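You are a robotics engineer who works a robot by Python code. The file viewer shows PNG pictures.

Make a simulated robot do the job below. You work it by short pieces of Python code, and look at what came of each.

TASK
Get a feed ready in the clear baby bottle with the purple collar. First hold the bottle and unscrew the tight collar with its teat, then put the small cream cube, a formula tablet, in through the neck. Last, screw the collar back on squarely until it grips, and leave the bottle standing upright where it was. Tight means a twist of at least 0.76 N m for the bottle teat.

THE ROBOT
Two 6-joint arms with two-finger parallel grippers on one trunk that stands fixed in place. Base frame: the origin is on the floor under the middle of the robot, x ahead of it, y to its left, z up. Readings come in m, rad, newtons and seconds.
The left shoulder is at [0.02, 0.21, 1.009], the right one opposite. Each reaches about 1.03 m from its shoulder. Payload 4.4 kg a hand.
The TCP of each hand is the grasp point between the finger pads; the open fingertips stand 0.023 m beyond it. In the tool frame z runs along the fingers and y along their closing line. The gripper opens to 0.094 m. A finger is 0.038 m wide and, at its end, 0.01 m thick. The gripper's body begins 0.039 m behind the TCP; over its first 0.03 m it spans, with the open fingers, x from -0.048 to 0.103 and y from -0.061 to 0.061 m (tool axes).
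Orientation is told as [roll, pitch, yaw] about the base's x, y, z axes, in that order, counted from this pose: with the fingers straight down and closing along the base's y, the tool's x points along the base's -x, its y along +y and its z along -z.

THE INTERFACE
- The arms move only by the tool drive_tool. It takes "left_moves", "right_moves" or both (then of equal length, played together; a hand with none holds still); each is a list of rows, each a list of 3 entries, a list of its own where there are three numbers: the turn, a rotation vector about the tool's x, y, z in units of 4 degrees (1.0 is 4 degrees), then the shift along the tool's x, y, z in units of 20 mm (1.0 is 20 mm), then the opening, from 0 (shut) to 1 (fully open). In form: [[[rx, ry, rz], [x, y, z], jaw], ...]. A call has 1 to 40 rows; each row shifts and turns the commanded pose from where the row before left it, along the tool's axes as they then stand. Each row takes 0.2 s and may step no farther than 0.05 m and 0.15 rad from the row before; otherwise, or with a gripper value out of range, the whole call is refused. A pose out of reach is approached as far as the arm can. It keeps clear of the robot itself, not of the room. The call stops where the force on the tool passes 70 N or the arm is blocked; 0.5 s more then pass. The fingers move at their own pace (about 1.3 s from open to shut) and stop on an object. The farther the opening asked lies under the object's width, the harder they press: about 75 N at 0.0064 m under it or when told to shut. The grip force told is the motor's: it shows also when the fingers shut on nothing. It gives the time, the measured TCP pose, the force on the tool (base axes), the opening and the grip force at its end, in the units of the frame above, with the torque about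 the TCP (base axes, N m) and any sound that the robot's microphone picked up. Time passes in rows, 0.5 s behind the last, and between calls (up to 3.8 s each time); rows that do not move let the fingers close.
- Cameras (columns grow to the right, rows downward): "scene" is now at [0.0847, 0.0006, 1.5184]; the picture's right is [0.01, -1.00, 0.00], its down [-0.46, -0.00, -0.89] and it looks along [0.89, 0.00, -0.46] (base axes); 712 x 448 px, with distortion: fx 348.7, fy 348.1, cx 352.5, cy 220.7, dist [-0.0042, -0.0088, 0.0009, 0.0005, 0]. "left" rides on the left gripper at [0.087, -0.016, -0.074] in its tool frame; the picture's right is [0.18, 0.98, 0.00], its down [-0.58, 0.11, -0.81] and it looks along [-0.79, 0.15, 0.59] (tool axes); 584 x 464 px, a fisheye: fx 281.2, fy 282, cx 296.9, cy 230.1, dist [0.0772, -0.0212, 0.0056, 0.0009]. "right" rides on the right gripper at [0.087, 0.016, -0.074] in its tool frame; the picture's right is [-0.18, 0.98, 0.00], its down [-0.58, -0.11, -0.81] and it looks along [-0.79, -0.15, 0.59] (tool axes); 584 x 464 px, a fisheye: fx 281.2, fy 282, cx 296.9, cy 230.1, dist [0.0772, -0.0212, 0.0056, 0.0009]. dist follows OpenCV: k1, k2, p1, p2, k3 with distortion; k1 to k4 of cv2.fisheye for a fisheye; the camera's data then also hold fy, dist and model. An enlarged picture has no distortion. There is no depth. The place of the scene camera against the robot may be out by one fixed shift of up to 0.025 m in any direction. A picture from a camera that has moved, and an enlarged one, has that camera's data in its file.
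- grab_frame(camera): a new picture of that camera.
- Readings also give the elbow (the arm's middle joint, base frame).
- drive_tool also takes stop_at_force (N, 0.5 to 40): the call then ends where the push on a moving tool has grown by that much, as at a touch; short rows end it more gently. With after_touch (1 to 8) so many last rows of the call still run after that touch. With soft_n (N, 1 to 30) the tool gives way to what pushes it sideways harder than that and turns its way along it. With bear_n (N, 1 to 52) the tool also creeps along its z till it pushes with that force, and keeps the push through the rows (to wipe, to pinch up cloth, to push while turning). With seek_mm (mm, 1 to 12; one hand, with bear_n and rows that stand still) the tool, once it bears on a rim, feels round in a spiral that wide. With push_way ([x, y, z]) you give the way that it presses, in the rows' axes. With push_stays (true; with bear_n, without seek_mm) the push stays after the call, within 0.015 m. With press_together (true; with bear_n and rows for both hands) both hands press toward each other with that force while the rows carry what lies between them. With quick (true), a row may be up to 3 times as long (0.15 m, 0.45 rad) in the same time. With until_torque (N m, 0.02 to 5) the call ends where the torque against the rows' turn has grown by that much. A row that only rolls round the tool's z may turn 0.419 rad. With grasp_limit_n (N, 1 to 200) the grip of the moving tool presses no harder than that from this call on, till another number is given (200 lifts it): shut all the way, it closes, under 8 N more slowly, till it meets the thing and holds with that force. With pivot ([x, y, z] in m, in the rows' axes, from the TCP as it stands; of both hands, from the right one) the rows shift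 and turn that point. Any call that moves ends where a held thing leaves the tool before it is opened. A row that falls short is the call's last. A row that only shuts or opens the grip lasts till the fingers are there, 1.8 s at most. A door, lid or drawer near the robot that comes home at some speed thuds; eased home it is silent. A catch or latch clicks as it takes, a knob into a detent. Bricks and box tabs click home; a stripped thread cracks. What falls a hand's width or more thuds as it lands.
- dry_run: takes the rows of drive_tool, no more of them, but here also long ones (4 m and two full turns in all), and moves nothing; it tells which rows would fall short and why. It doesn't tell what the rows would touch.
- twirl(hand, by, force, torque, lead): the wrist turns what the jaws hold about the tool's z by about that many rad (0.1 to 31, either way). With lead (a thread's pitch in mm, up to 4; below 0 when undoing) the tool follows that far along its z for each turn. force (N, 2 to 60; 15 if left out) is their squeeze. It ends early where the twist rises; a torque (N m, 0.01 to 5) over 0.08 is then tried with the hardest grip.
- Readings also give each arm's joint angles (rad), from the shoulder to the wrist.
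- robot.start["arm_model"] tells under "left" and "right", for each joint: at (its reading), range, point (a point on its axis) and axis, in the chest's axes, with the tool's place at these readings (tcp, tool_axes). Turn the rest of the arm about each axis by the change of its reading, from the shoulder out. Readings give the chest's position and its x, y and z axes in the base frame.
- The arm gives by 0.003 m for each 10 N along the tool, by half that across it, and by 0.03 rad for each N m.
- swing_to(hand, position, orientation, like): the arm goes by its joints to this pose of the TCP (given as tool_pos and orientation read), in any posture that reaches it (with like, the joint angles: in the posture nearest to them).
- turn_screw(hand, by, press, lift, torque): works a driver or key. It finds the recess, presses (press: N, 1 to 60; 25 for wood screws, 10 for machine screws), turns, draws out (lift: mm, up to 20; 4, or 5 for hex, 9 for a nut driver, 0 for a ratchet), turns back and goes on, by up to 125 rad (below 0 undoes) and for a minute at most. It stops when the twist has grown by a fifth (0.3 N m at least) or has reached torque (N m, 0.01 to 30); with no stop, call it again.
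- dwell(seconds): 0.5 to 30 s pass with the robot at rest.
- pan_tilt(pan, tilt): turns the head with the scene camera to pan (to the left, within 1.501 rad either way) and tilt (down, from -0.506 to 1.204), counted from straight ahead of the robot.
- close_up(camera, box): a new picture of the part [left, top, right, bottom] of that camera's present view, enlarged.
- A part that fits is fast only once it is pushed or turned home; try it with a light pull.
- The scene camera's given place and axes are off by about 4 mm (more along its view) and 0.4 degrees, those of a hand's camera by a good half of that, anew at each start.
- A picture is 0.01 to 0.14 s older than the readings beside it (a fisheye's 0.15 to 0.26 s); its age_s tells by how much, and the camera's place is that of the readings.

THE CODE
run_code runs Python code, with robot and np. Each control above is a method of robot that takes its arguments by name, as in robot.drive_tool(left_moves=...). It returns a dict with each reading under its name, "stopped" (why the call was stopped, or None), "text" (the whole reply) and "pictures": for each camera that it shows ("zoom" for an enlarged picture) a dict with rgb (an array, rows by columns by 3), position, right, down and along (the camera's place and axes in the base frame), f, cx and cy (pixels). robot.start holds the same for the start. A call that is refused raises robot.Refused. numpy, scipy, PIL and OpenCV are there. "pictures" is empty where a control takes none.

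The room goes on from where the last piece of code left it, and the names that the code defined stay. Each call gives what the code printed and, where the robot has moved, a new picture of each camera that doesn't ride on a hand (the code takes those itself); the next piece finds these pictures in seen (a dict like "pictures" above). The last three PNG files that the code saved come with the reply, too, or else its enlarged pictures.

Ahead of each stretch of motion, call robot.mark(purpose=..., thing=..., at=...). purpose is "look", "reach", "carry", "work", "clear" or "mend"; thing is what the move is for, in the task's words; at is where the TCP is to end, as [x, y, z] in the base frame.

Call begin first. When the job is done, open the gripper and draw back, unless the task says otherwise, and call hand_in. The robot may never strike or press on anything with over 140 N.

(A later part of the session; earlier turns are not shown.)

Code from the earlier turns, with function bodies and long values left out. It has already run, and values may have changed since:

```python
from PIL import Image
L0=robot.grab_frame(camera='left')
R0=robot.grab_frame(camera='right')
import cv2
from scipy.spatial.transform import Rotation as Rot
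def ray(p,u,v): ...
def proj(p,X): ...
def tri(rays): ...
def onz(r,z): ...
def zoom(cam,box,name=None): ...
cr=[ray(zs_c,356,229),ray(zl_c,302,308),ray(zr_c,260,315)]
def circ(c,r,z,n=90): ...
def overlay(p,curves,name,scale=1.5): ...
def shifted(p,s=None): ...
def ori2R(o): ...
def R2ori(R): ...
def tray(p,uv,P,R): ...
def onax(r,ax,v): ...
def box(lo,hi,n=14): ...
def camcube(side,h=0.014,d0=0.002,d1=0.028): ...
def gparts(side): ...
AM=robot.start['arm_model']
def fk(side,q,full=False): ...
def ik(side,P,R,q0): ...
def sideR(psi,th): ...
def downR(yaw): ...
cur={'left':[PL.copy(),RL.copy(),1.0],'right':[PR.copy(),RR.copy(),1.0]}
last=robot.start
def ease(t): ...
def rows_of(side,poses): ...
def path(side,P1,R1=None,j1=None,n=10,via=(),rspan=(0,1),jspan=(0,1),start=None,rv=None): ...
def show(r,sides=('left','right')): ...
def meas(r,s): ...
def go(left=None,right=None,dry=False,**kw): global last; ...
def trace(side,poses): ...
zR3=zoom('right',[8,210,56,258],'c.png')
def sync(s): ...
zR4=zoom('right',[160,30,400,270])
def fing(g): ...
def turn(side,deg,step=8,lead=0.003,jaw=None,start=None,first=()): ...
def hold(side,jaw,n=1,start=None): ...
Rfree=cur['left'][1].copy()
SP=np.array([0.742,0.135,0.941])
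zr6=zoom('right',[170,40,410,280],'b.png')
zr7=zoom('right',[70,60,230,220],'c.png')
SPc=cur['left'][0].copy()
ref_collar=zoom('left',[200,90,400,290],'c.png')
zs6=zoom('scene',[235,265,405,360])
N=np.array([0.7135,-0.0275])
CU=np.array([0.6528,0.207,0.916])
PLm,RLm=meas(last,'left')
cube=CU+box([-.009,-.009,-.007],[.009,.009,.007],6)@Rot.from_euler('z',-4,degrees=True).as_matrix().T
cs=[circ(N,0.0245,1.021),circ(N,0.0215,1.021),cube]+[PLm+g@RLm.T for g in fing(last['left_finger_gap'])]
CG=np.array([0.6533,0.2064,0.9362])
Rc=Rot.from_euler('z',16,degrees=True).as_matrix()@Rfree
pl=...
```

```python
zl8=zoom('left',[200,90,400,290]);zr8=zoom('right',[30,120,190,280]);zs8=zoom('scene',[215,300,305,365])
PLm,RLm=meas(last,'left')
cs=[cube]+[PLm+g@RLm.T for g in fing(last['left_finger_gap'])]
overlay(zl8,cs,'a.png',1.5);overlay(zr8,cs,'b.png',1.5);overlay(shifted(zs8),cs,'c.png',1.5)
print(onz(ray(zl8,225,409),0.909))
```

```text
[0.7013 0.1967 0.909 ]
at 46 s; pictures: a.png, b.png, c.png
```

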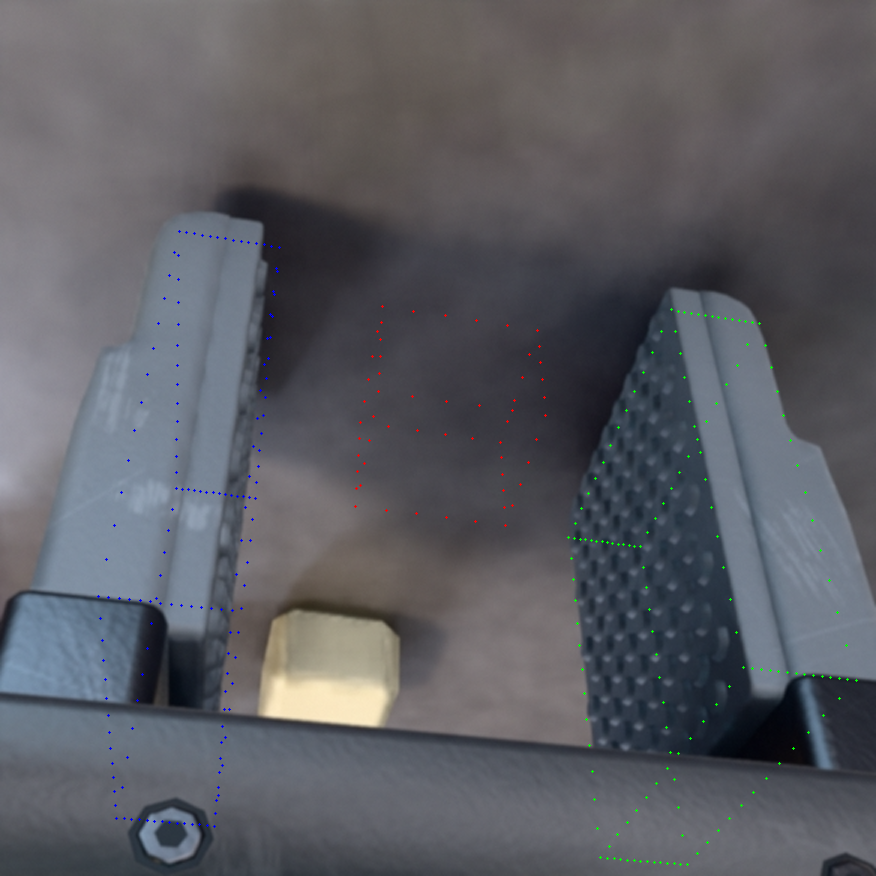

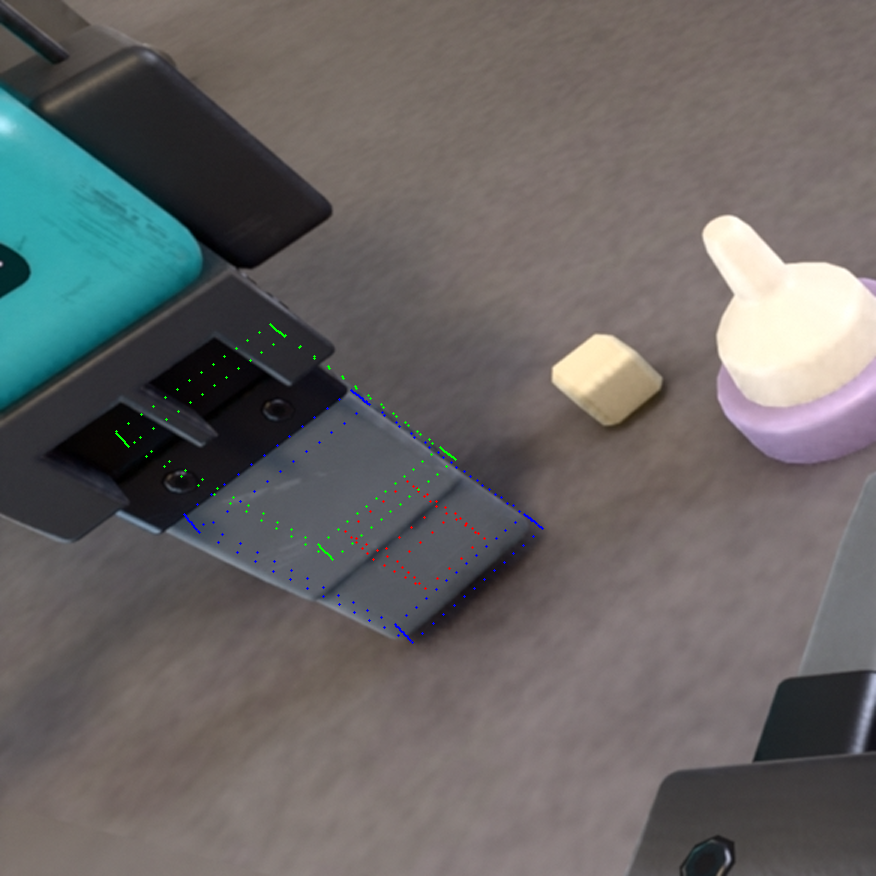

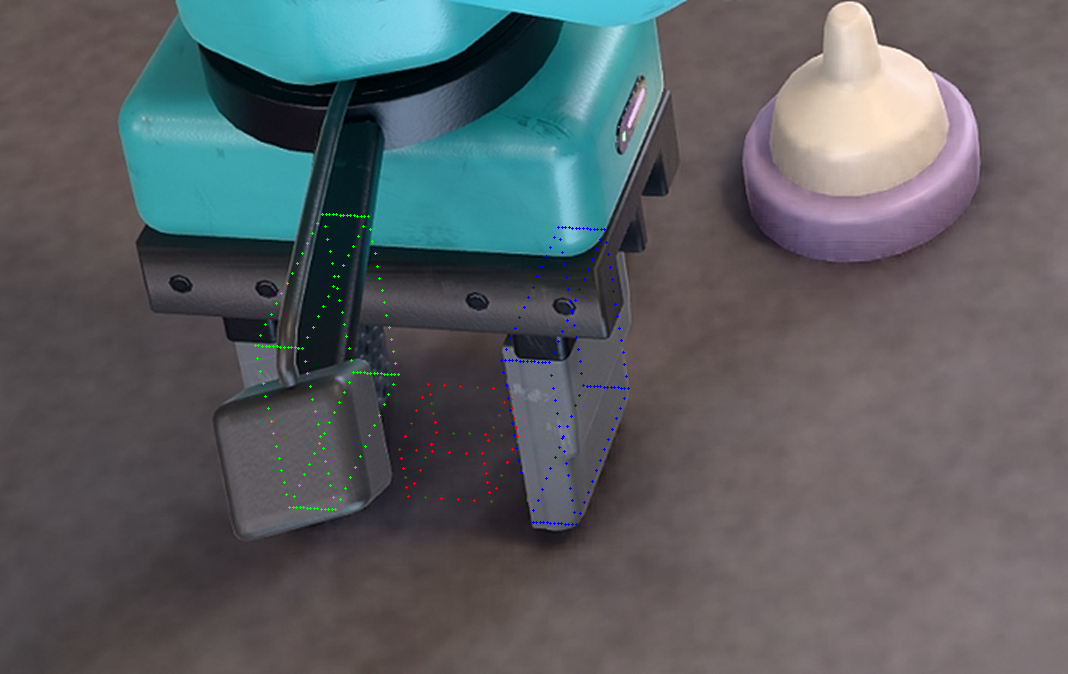

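```python
from scipy.spatial import ConvexHull
def cube_pts(c,yaw,a=0.0095,h=0.0072,b=0.0017):
    pts=[]
    for sx in(-1,1):
        for sy in(-1,1):
            for sz in(-1,1):
                pts+=[[sx*a,sy*(a-b),sz*(h-b)],[sx*(a-b),sy*a,sz*(h-b)],[sx*(a-b),sy*(a-b),sz*h]]
    return np.array(c)+np.array(pts)@Rot.from_euler('z',yaw,degrees=True).as_matrix().T
print('right now',onz(ray(zr8,607/1.5,380/1.5),0.9163),'right before',onz(ray(zr7,150,543),0.9163))
a,b=onz(ray(zl8,292/1.5,610/1.5),0.909),onz(ray(zl8,383/1.5,620/1.5),0.909);print(a,b,np.degrees(np.arctan2(*(b-a)[1::-1])))
a,b=onz(ray(zl8,280/1.5,679/1.5),0.923),onz(ray(zl8,385/1.5,690/1.5),0.923);print(a,b,np.degrees(np.arctan2(*(b-a)[1::-1])))
c2=onz(ray(zr8,607/1.5,380/1.5),0.9163)
zr9=zoom('right',[115,150,215,230])
cube2=c2+box([-.009,-.009,-.007],[.009,.009,.007],10)@Rot.from_euler('z',-4,degrees=True).as_matrix().T
cs=[cube2,circ(SPc,0.0272,0.909),circ(SPc,0.0272,0.9235),circ(SPc,0.003,0.962)]
overlay(zr9,cs,'a.png',1.5);overlay(zl8,cs,'b.png',1.5);overlay(shifted(zs8),cs,'c.png',1.5)
```

```text
right now [0.7134 0.2001 0.9163] right before [0.6535 0.2094 0.9163]
[0.7012 0.1897 0.909 ] [0.7022 0.2038 0.909 ] 86.11960794926767
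[0.6992 0.189  0.923 ] [0.7004 0.2043 0.923 ] 85.70826719511219
at 46 s; pictures: a.png, b.png, c.png
```

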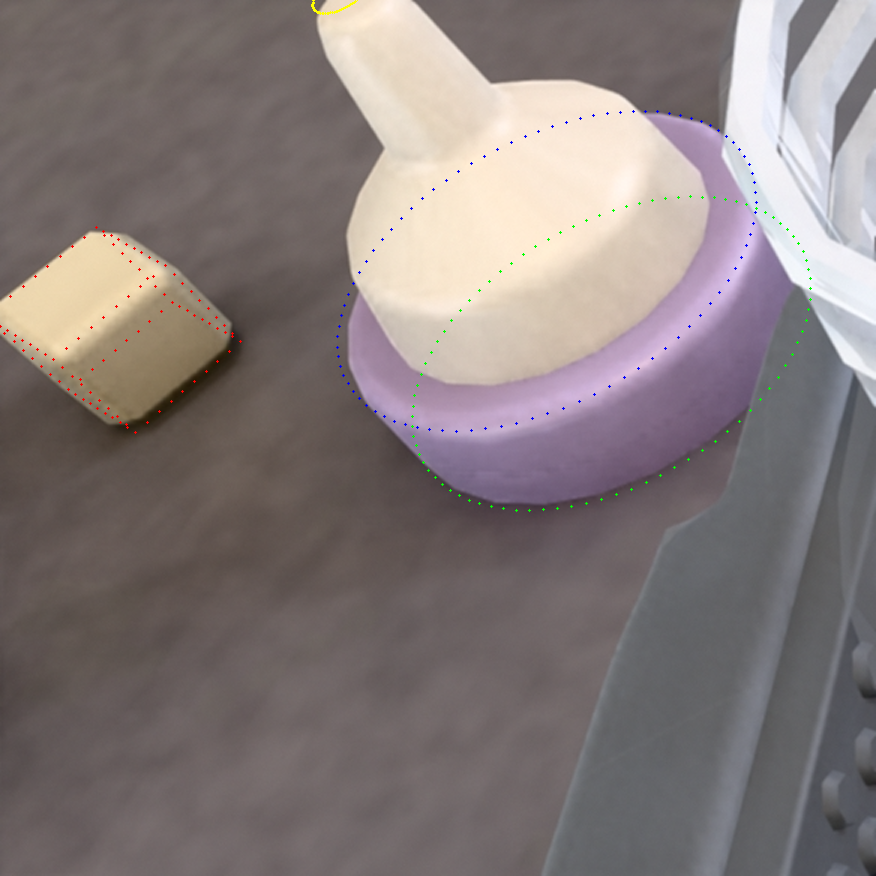

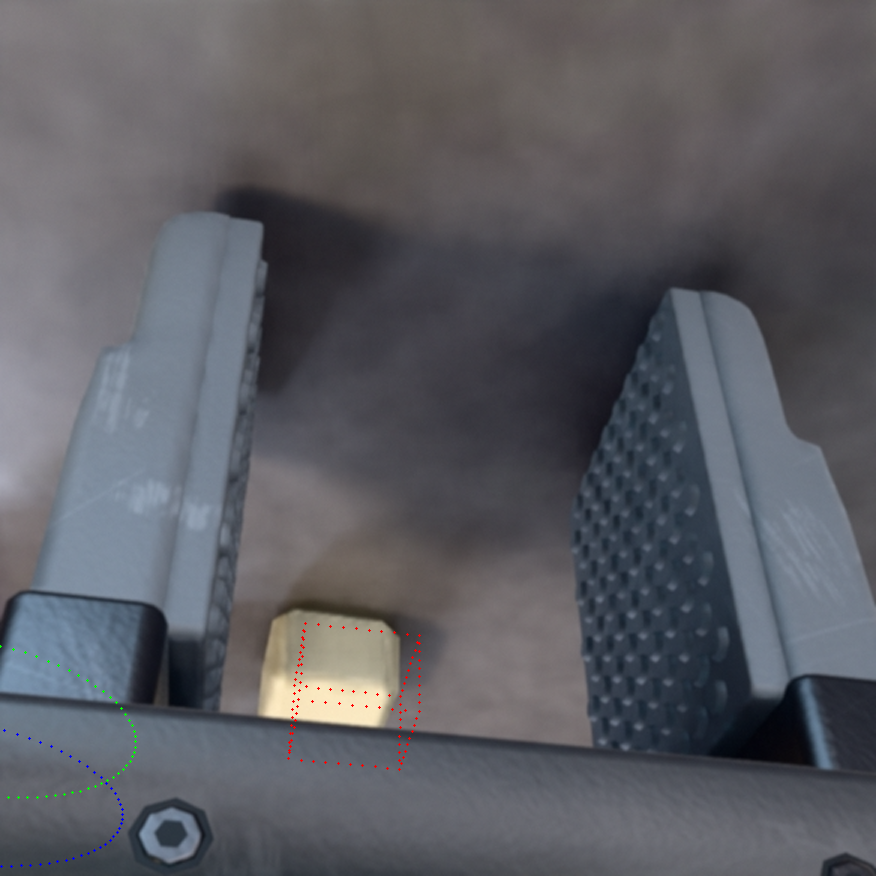

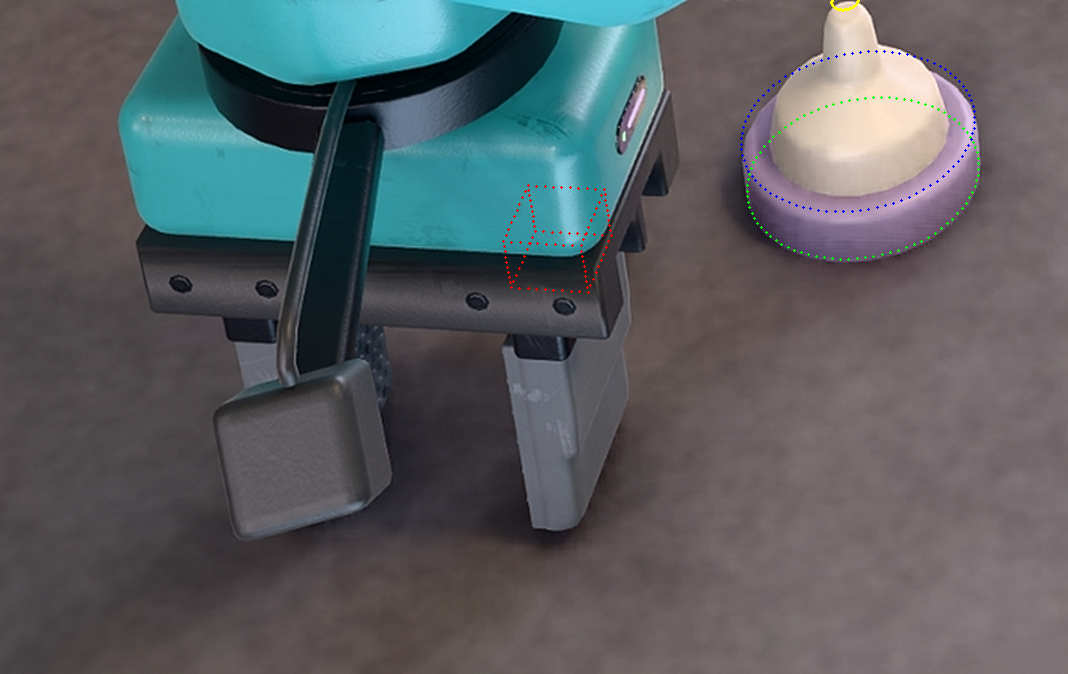

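```python
CG2=np.array([0.712,0.1973,0.9362])
robot.mark(purpose='mend',thing='formula tablet',at=CG2.tolist())
fw=-Rc[:,0]
pl=path('left',CG2,None,0.39,n=7,via=[CG2-0.045*fw+[0,0,0.004]],jspan=(0.3,0.6))
r=go(left=pl)
zoom('left',[200,90,400,290],'a.png');zoom('right',[30,100,210,280],'b.png');
```

```text
t 47.4 stopped: None
left pos [0.7127, 0.1977, 0.9356] ori [-0.1  0.3 -4.1] F [0.7, 0.3, -0.6] T [0.01, 0.0, -0.01] gap 0.036 grip 0.0
right pos [0.7095, -0.0295, 0.9747] ori [  -1.5   86.3 -150.1] F [0.5, -0.2, -0.9] T [-0.02, 0.02, 0.0] gap 0.0578 grip 44.2
  | left joints allow a turn about the tool's z of: [3.316, -2.618]
left err [ 0.0007  0.0004 -0.0006] [-0.0016  0.0051 -0.0022]
at 47 s; pictures: scene, a.png, b.png
```

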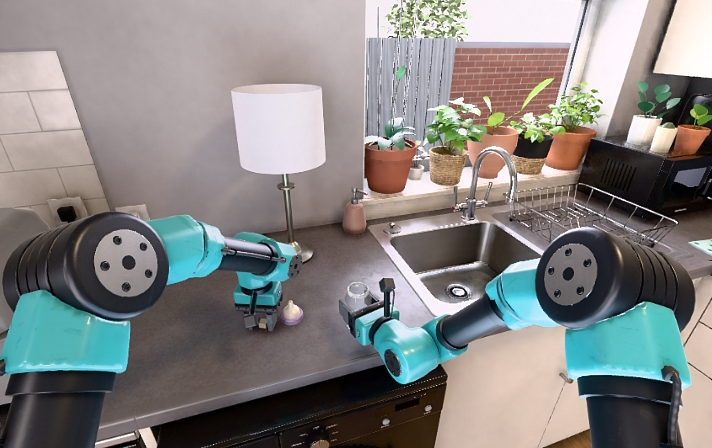

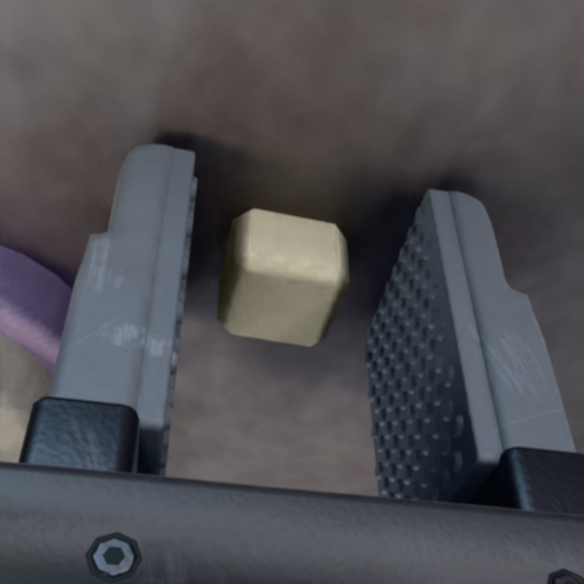

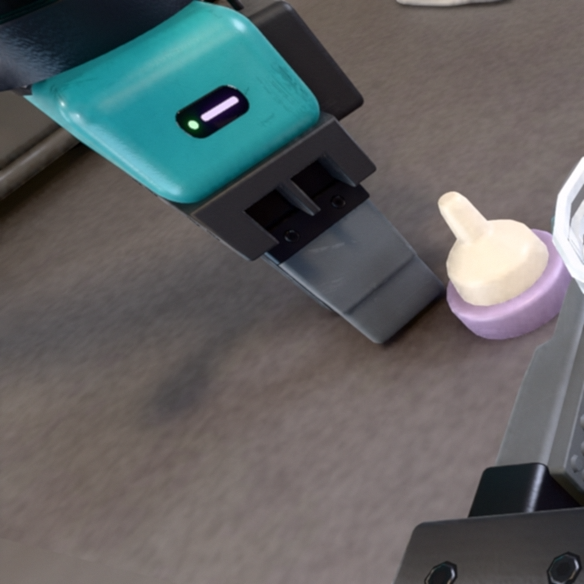

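```python
robot.mark(purpose='reach',thing='formula tablet',at=CG2.tolist())
r=go(left=hold('left',0.0),grasp_limit_n=12)
assert 0.013<r['left_finger_gap']<0.023
DP=np.array([0.7128,-0.0268,1.0485])
pl=path('left',DP,Rfree,None,n=20,via=[CG2+[0,0,0.09],CG2+[0,-0.01,0.18],DP+[0,0,0.05],DP+[0,0,0.03]],rspan=(0.2,0.7))
for p,_,j in pl[7:]: print(np.round(p-DP,4))
robot.mark(purpose='carry',thing='formula tablet',at=DP.tolist())
r=go(left=pl)
zoom('left',[180,50,420,290],'a.png');zoom('right',[140,0,440,300],'b.png');zoom('scene',[313,245,410,330],'c.png');
```

```text
t 49.0 stopped: None
left pos [0.7127, 0.1976, 0.9356] ori [-0.1  0.3 -4.1] F [1.0, 0.4, -0.5] T [0.03, -0.04, -0.02] gap 0.019 grip 16.5
right pos [0.7095, -0.0295, 0.9747] ori [  -1.5   86.3 -150.1] F [0.6, 0.2, -0.7] T [-0.01, 0.0, 0.01] gap 0.0578 grip 45.0
  | left joints allow a turn about the tool's z of: [3.316, -2.618]
left err [ 0.0007  0.0003 -0.0006] [-0.0016  0.0051 -0.0022]
[-0.0006  0.1696  0.0123]
[-0.0005  0.1409  0.0261]
[-0.0004  0.1089  0.0345]
[-0.0003  0.0772  0.0377]
[-0.0002  0.0494  0.0366]
[-0.0001  0.0279  0.0324]
[-0.0001  0.0135  0.0264]
[-0.      0.0054  0.0198]
[-0.      0.0016  0.0134]
[-0.      0.0003  0.0079]
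[-0.      0.      0.0036]
[-0.      0.      0.0009]
[0. 0. 0.]
t 53.2 stopped: None
left pos [0.7128, -0.028, 1.0489] ori [ -0.2   0.2 -20.1] F [0.4, 0.3, 0.6] T [0.01, 0.01, -0.02] gap 0.019 grip 16.4
right pos [0.7095, -0.0295, 0.9747] ori [  -1.5   86.3 -150.1] F [0.4, -0.6, -0.1] T [0.04, 0.0, 0.02] gap 0.0578 grip 44.6
  | left joints allow a turn about the tool's z of: [3.142, -2.618]
left err [ 0.     -0.0012  0.0004] [-0.0014  0.0048 -0.0019]
at 53 s; pictures: scene, a.png, b.png, c.png
```

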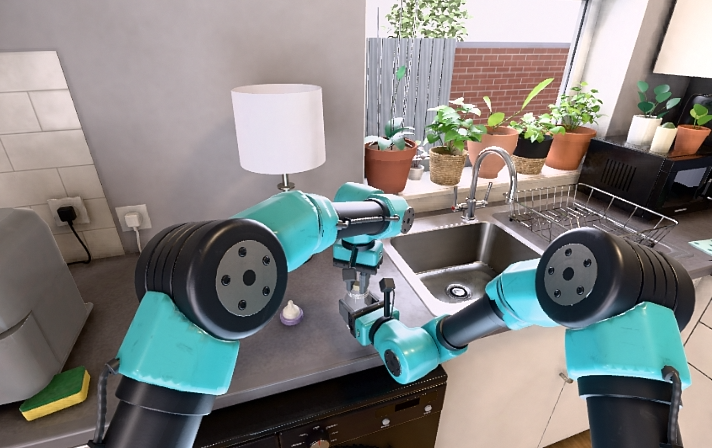

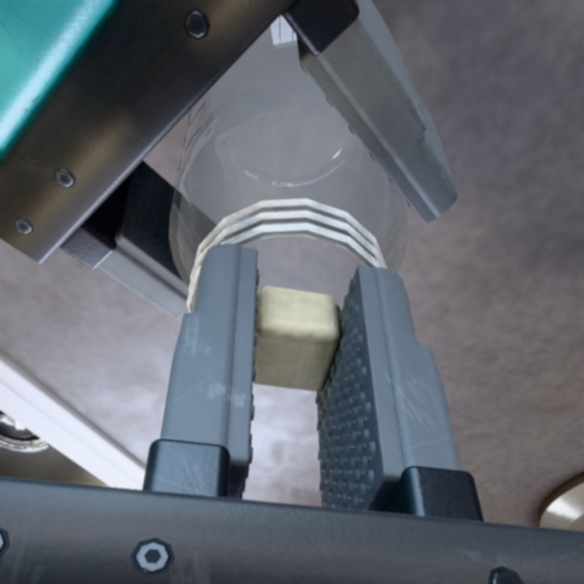

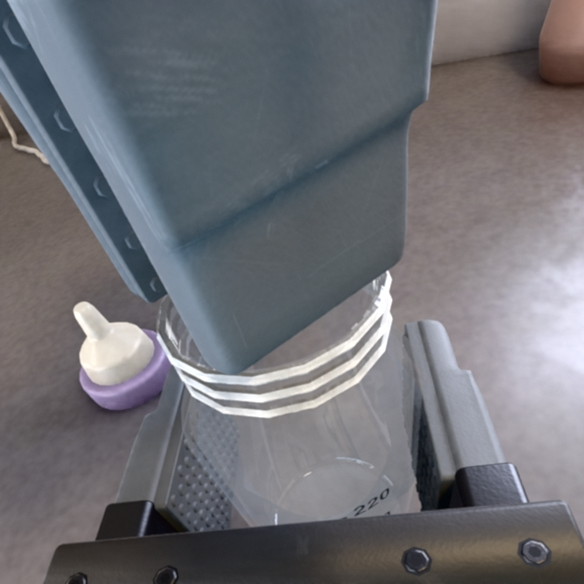

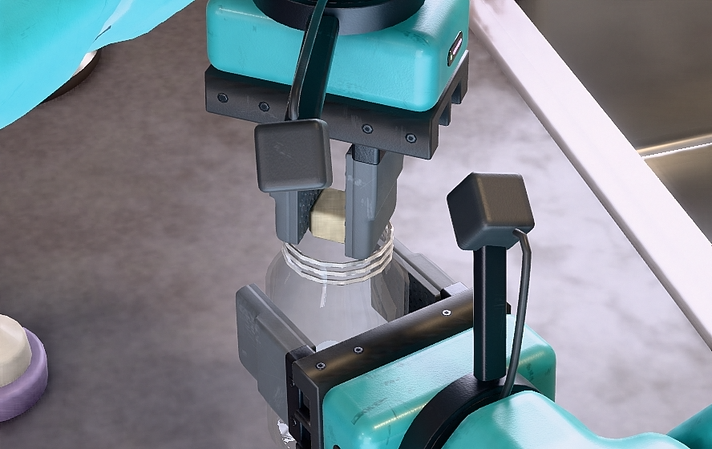

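```python
robot.mark(purpose='clear',thing='formula tablet',at=DP.tolist())
r=go(left=hold('left',0.36))
zoom('left',[180,30,420,270],'a.png');zrc=zoom('right',[110,100,400,300]);zsc=zoom('scene',[270,265,400,355])
cs=[circ(SPc,0.0272,0.909),circ(SPc,0.0272,0.9235),circ(SPc,0.003,0.962)]
overlay(zrc,cs,'b.png',1.5);overlay(shifted(zsc),cs,'c.png',1.5)
```

```text
t 53.8 stopped: None
left pos [0.7137, -0.0268, 1.0495] ori [ -0.2   0.2 -20.1] F [0.0, -1.0, -0.8] T [0.03, 0.0, -0.06] gap 0.0342 grip 0.0
right pos [0.7095, -0.0295, 0.9747] ori [  -1.7   86.3 -150.1] F [0.1, 0.1, -0.9] T [0.0, -0.01, -0.03] gap 0.0578 grip 44.4
  | left joints allow a turn about the tool's z of: [3.142, -2.618]
  | heard: thud
left err [0.0009 0.     0.001 ] [-0.0014  0.0048 -0.0019]
at 54 s; pictures: scene, a.png, b.png, c.png
```

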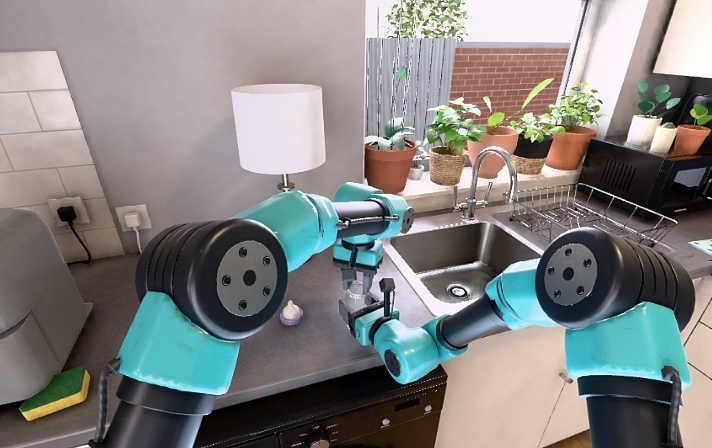

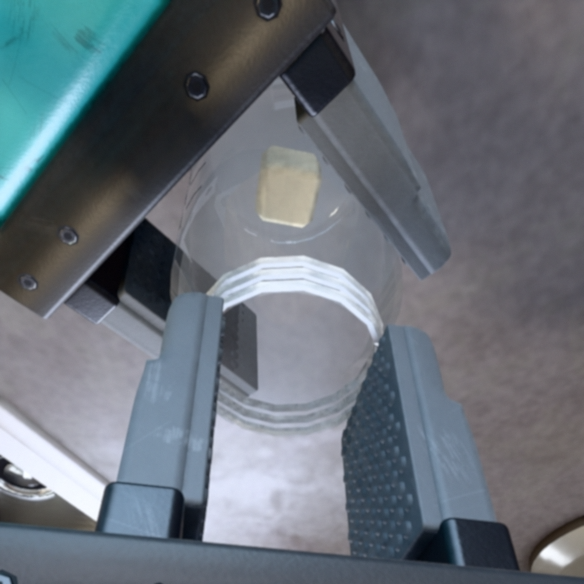

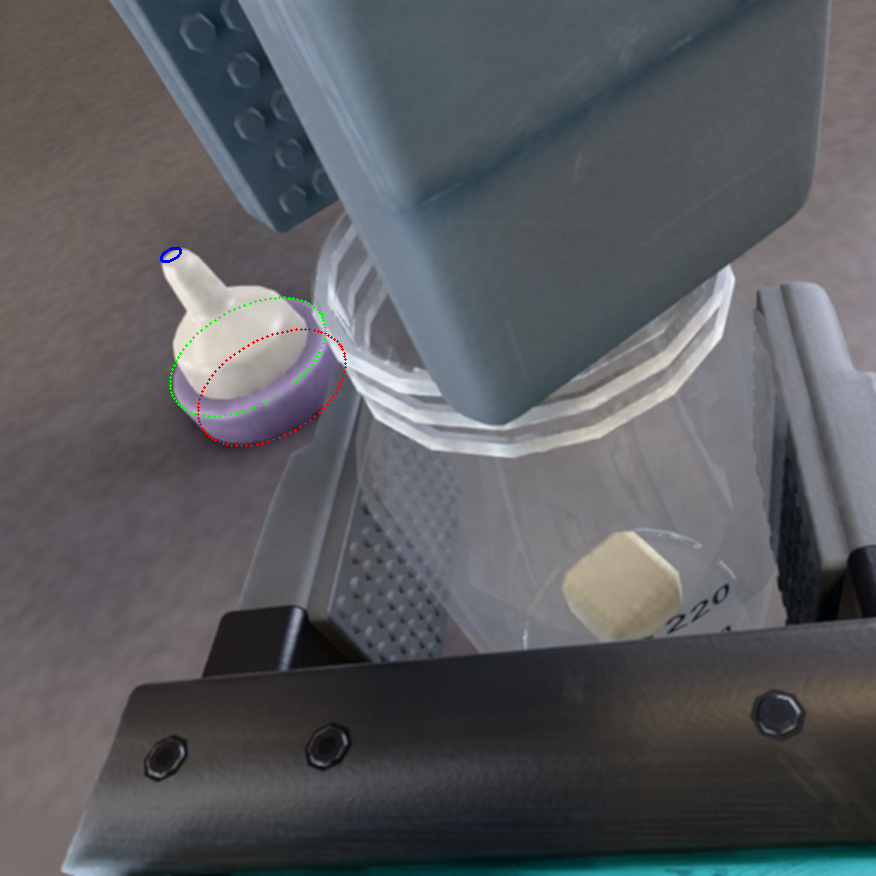

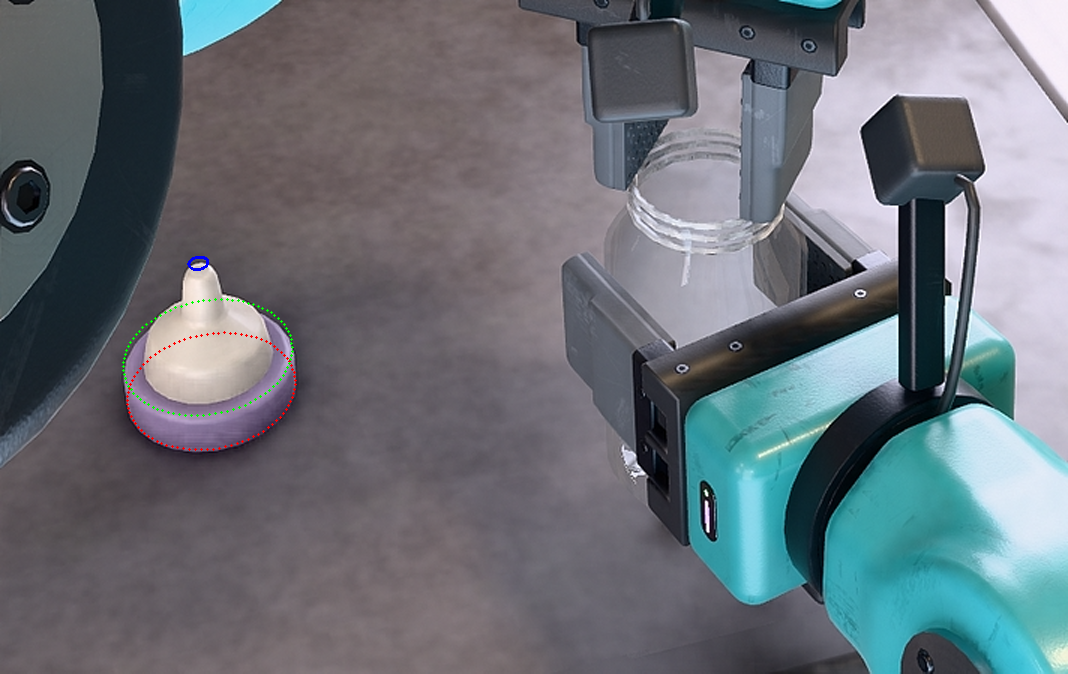

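```python
SP2=SPc+[0,0,0.0007]
pl=path('left',SP2,Rfree,0.76,n=18,via=[DP+[0,0.01,0.03],[SP2[0],SP2[1],1.07],[SP2[0],SP2[1],1.03],[SP2[0],SP2[1],0.99]],jspan=(0.1,0.45))
for p,_,j in pl: print(np.round(p-SP2,4),round(j,2))
robot.mark(purpose='reach',thing='purple collar',at=SP2.tolist())
r=go(left=pl)
z=zoom('left',[200,90,400,290]);Image.fromarray(np.hstack([ref_collar['rgb'],z['rgb']])).save('a.png')
```

```text
[-0.0292 -0.1613  0.1164] 0.36
[-0.029  -0.1591  0.1195] 0.37
[-0.0281 -0.1529  0.1236] 0.44
[-0.0261 -0.1408  0.1277] 0.5
[-0.0228 -0.1222  0.1303] 0.56
[-0.0185 -0.0984  0.1302] 0.63
[-0.0137 -0.0726  0.1266] 0.69
[-0.0092 -0.0484  0.1192] 0.75
[-0.0055 -0.0288  0.1082] 0.76
[-0.0028 -0.0149  0.0944] 0.76
[-0.0013 -0.0066  0.0787] 0.76
[-0.0005 -0.0024  0.0623] 0.76
[-0.0001 -0.0007  0.0461] 0.76
[-0.     -0.0001  0.0311] 0.76
[-0.     -0.      0.0183] 0.76
[-0.     -0.      0.0084] 0.76
[-0.     -0.      0.0021] 0.76
[0. 0. 0.] 0.76
t 57.7 stopped: None
left pos [0.7414, 0.1348, 0.9336] ori [ -0.2   0.2 -20.1] F [-0.1, -0.1, -0.5] T [-0.02, -0.01, -0.02] gap 0.071 grip 0.1
right pos [0.7095, -0.0295, 0.9747] ori [  -1.7   86.3 -150.1] F [-0.4, -0.2, -0.7] T [-0.02, 0.02, -0.01] gap 0.0578 grip 44.9
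  | left joints allow a turn about the tool's z of: [3.142, -2.793]
left err [-0.0006 -0.0002  0.0004] [-0.0014  0.0048 -0.0019]
at 58 s; pictures: scene, a.png
```

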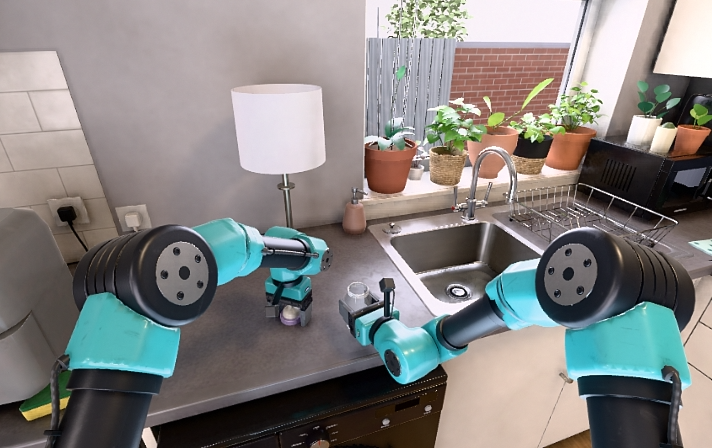

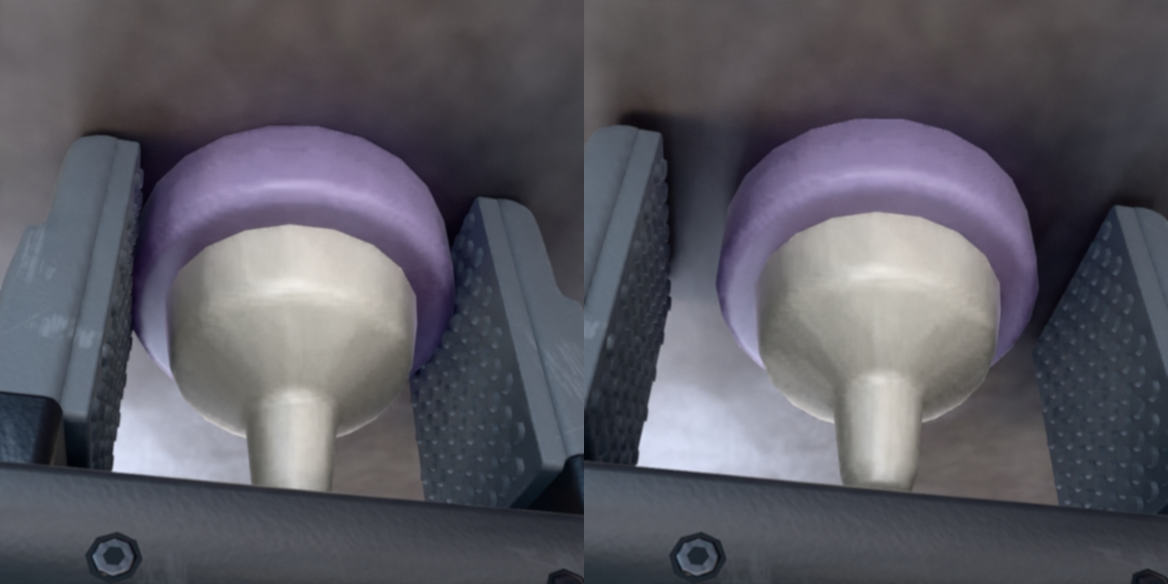

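```python
def toolcam(p,side):
    s=1 if side=='right' else -1
    ref=(R0 if side=='right' else L0)['pictures'][side];Rt=np.array(AM[side]['tool_axes']).T
    q=dict(p);q['position']=np.array([0.087,0.016*s,-0.074])
    for k in('right','down','along'):q[k]=Rt.T@ref[k]
    return q
t=toolcam(z,'left')
for n,uv in dict(near_R=(533,207),far_R=(450,343),near_L=(77,131),collar_near=(292,119)).items(): print(n,onz(ray(t,*uv),0.024))
def silhouette(p,lo=0):
    im=cv2.GaussianBlur(p['rgb'].astype(np.float32),(0,0),1.0);return im
zrn=zoom('right',[160,30,400,270])
Image.fromarray(np.hstack([zR4['rgb'],zrn['rgb']])).resize((1752,876),Image.BICUBIC).save('a.png')
zsn=zoom('scene',[325,272,395,342])
N=np.array([0.7128,-0.0262])
overlay(shifted(zsn),[circ(N,0.024,1.021),circ(N,0.0303,0.995),circ(N,0.0303,0.917)],'b.png',2)
overlay(t,[circ([0.002,0.001],0.0272,0.0245),circ([0.002,0.001],0.0272,0.011),circ([0.002,0.001],0.0055,-0.011)],'c.png',1.5)
```

```text
near_R [0.019  0.0382 0.024 ]
far_R [-0.0148  0.0369  0.024 ]
near_L [ 0.0195 -0.034   0.024 ]
collar_near [ 0.0272 -0.0033  0.024 ]
at 58 s; pictures: a.png, b.png, c.png
```

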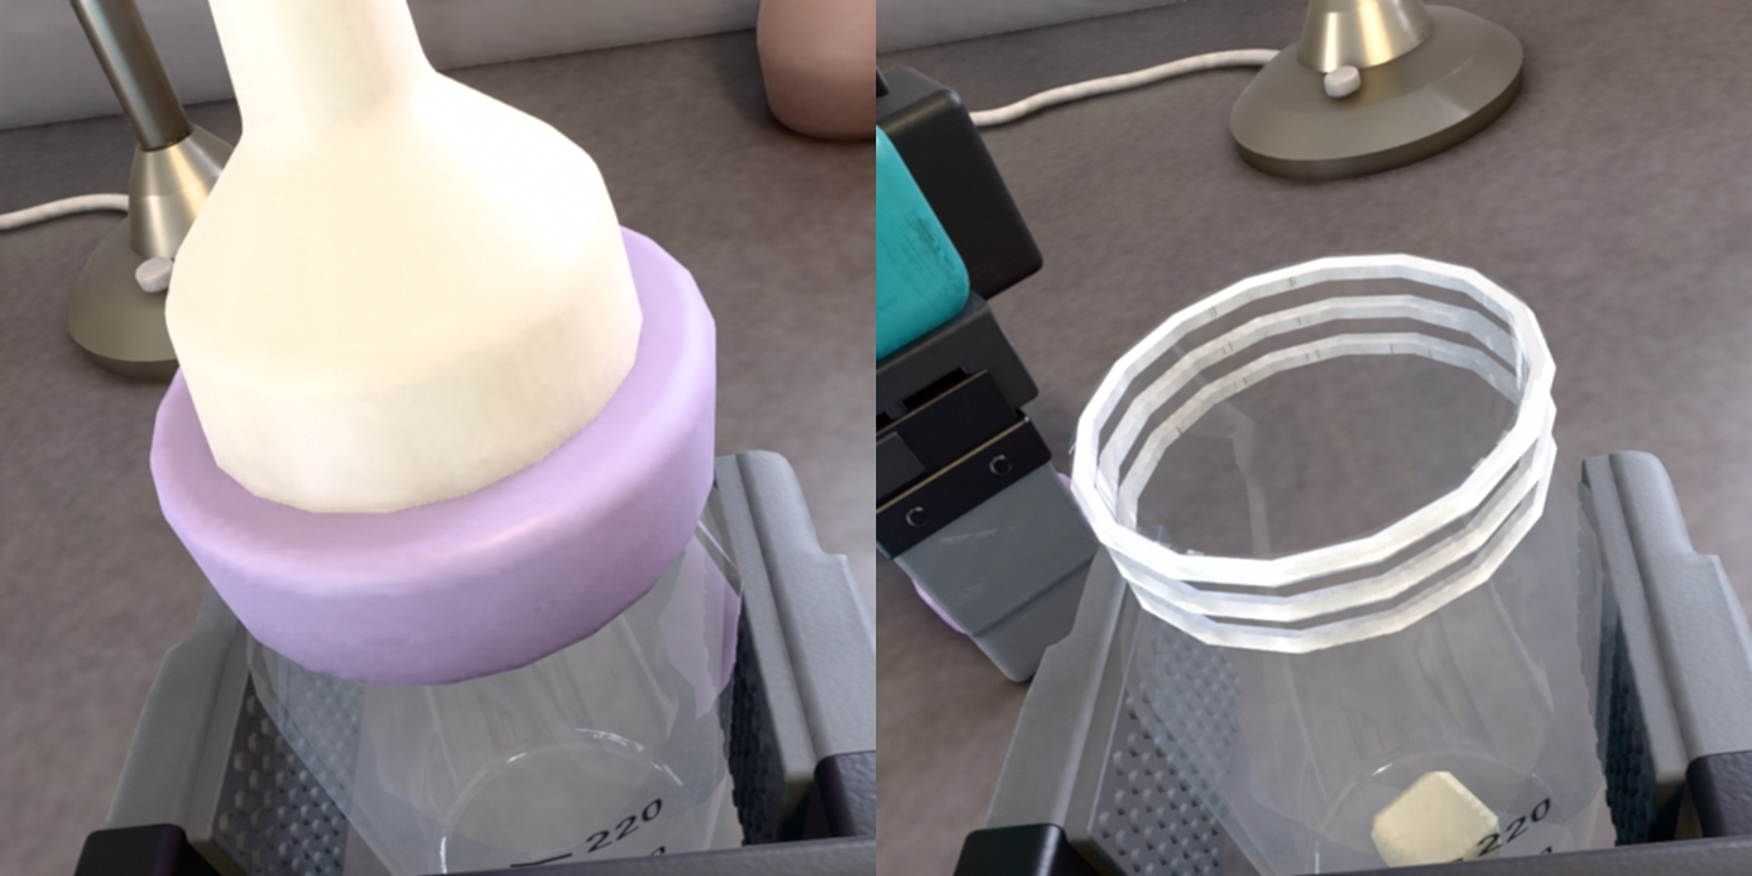

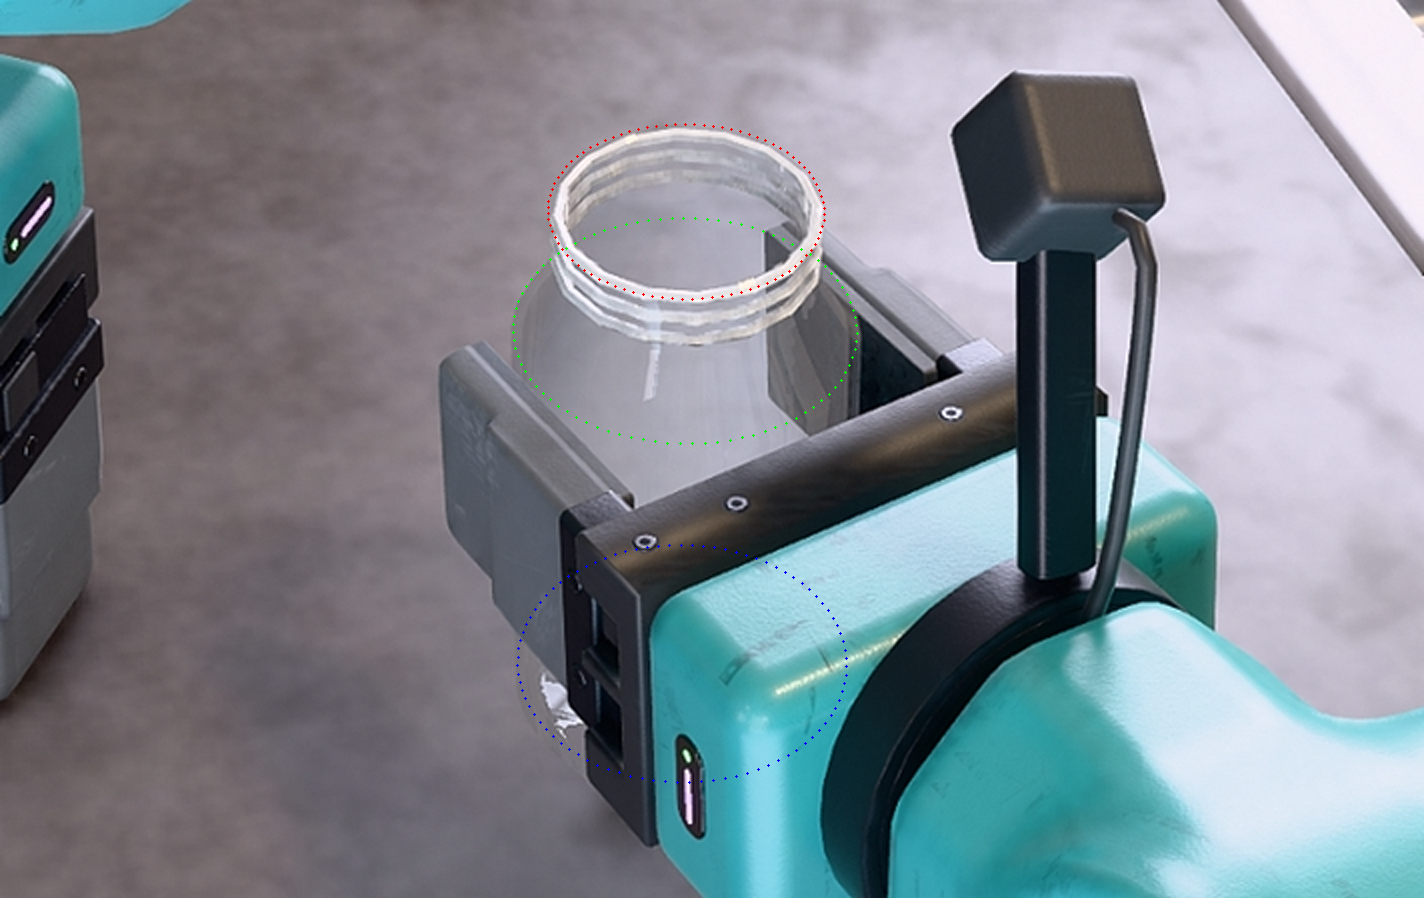

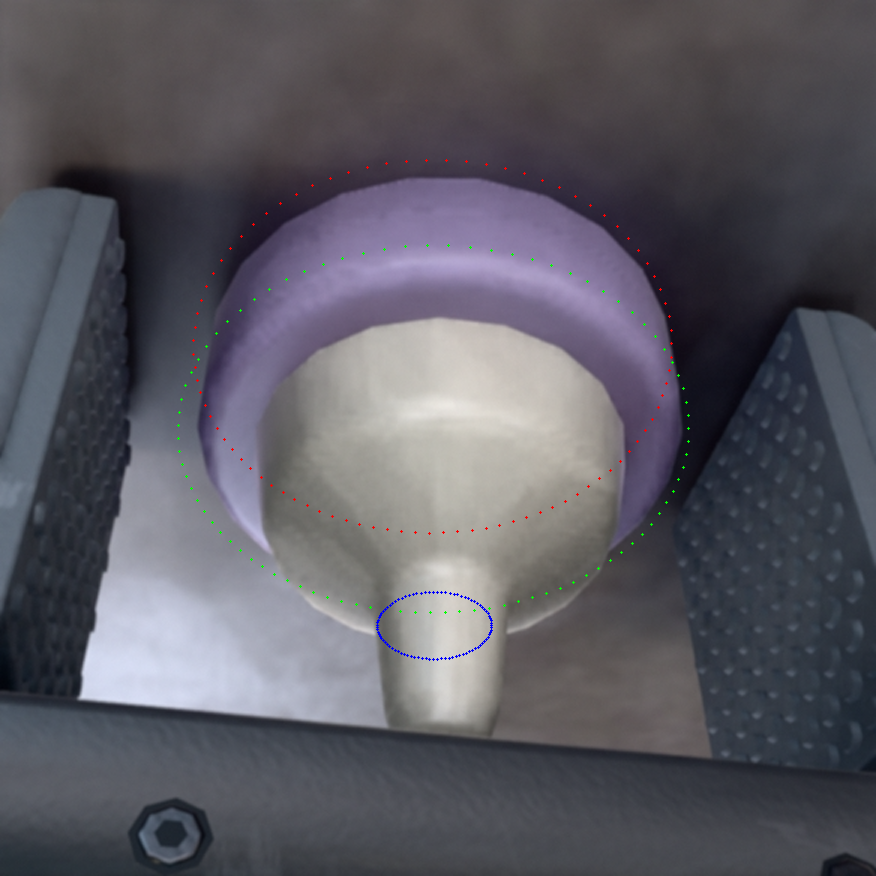

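```python
SP3=SP2-0.001*Rfree[:,0]
r=go(left=[(SP3,Rfree,0.72),(SP3,Rfree,0.0)],grasp_limit_n=200)
assert 0.05<r['left_finger_gap']<0.056
HN=np.array([0.7131,-0.0265,1.050])
pl=path('left',HN,n=20,via=[SP3+[0,0,0.09],SP3+[0,0,0.17],HN+[0,0,0.045],HN+[0,0,0.025]])
for p,_,j in pl[6:]: print(np.round(p-HN,4))
robot.mark(purpose='carry',thing='purple collar',at=[HN[0],HN[1],1.038])
r=go(left=pl)
z2=zoom('left',[200,90,400,290]);Image.fromarray(np.hstack([z['rgb'],z2['rgb']])).save('a.png')
zr10=zoom('right',[140,0,440,300]);zs10=zoom('scene',[325,255,395,325])
cs=[circ(N,0.024,1.021),circ(N,0.027,1.0255)]
overlay(zr10,cs,'b.png',1.5);overlay(shifted(zs10),cs,'c.png',1.5)
```

```text
t 58.8 stopped: None
left pos [0.7429, 0.1337, 0.9345] ori [ -0.2   0.2 -20.1] F [0.1, -0.2, 0.4] T [0.01, 0.03, -0.01] gap 0.0525 grip 75.1
right pos [0.7095, -0.0295, 0.9747] ori [  -1.5   86.3 -150.1] F [0.6, 0.6, -0.5] T [-0.02, 0.02, 0.0] gap 0.0578 grip 44.7
  | left joints allow a turn about the tool's z of: [3.142, -2.793]
left err [-0.     -0.001   0.0013] [-0.0018  0.0038 -0.0019]
[ 0.026   0.1403 -0.0134]
[0.023  0.1244 0.0044]
[0.0192 0.1038 0.018 ]
[0.0149 0.0806 0.0268]
[0.0106 0.0573 0.0307]
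[0.0068 0.0368 0.0306]
[0.0039 0.0208 0.0274]
[0.0019 0.0101 0.0225]
[0.0007 0.004  0.0169]
[0.0002 0.0012 0.0114]
[0.     0.0002 0.0066]
[0.    0.    0.003]
[0.     0.     0.0008]
[0. 0. 0.]
t 63.1 stopped: None
left pos [0.713, -0.0266, 1.0509] ori [ -0.2   0.2 -20.1] F [-0.2, 0.9, 0.2] T [-0.01, 0.02, 0.03] gap 0.0525 grip 74.5
right pos [0.7095, -0.0295, 0.9747] ori [  -1.7   86.3 -150.1] F [0.1, 0.1, 0.4] T [-0.01, -0.01, 0.0] gap 0.0578 grip 44.3
  | left joints allow a turn about the tool's z of: [3.142, -2.618]
left err [-0.0001 -0.0001  0.0009] [-0.0018  0.0038 -0.0019]
at 63 s; pictures: scene, a.png, b.png, c.png
```

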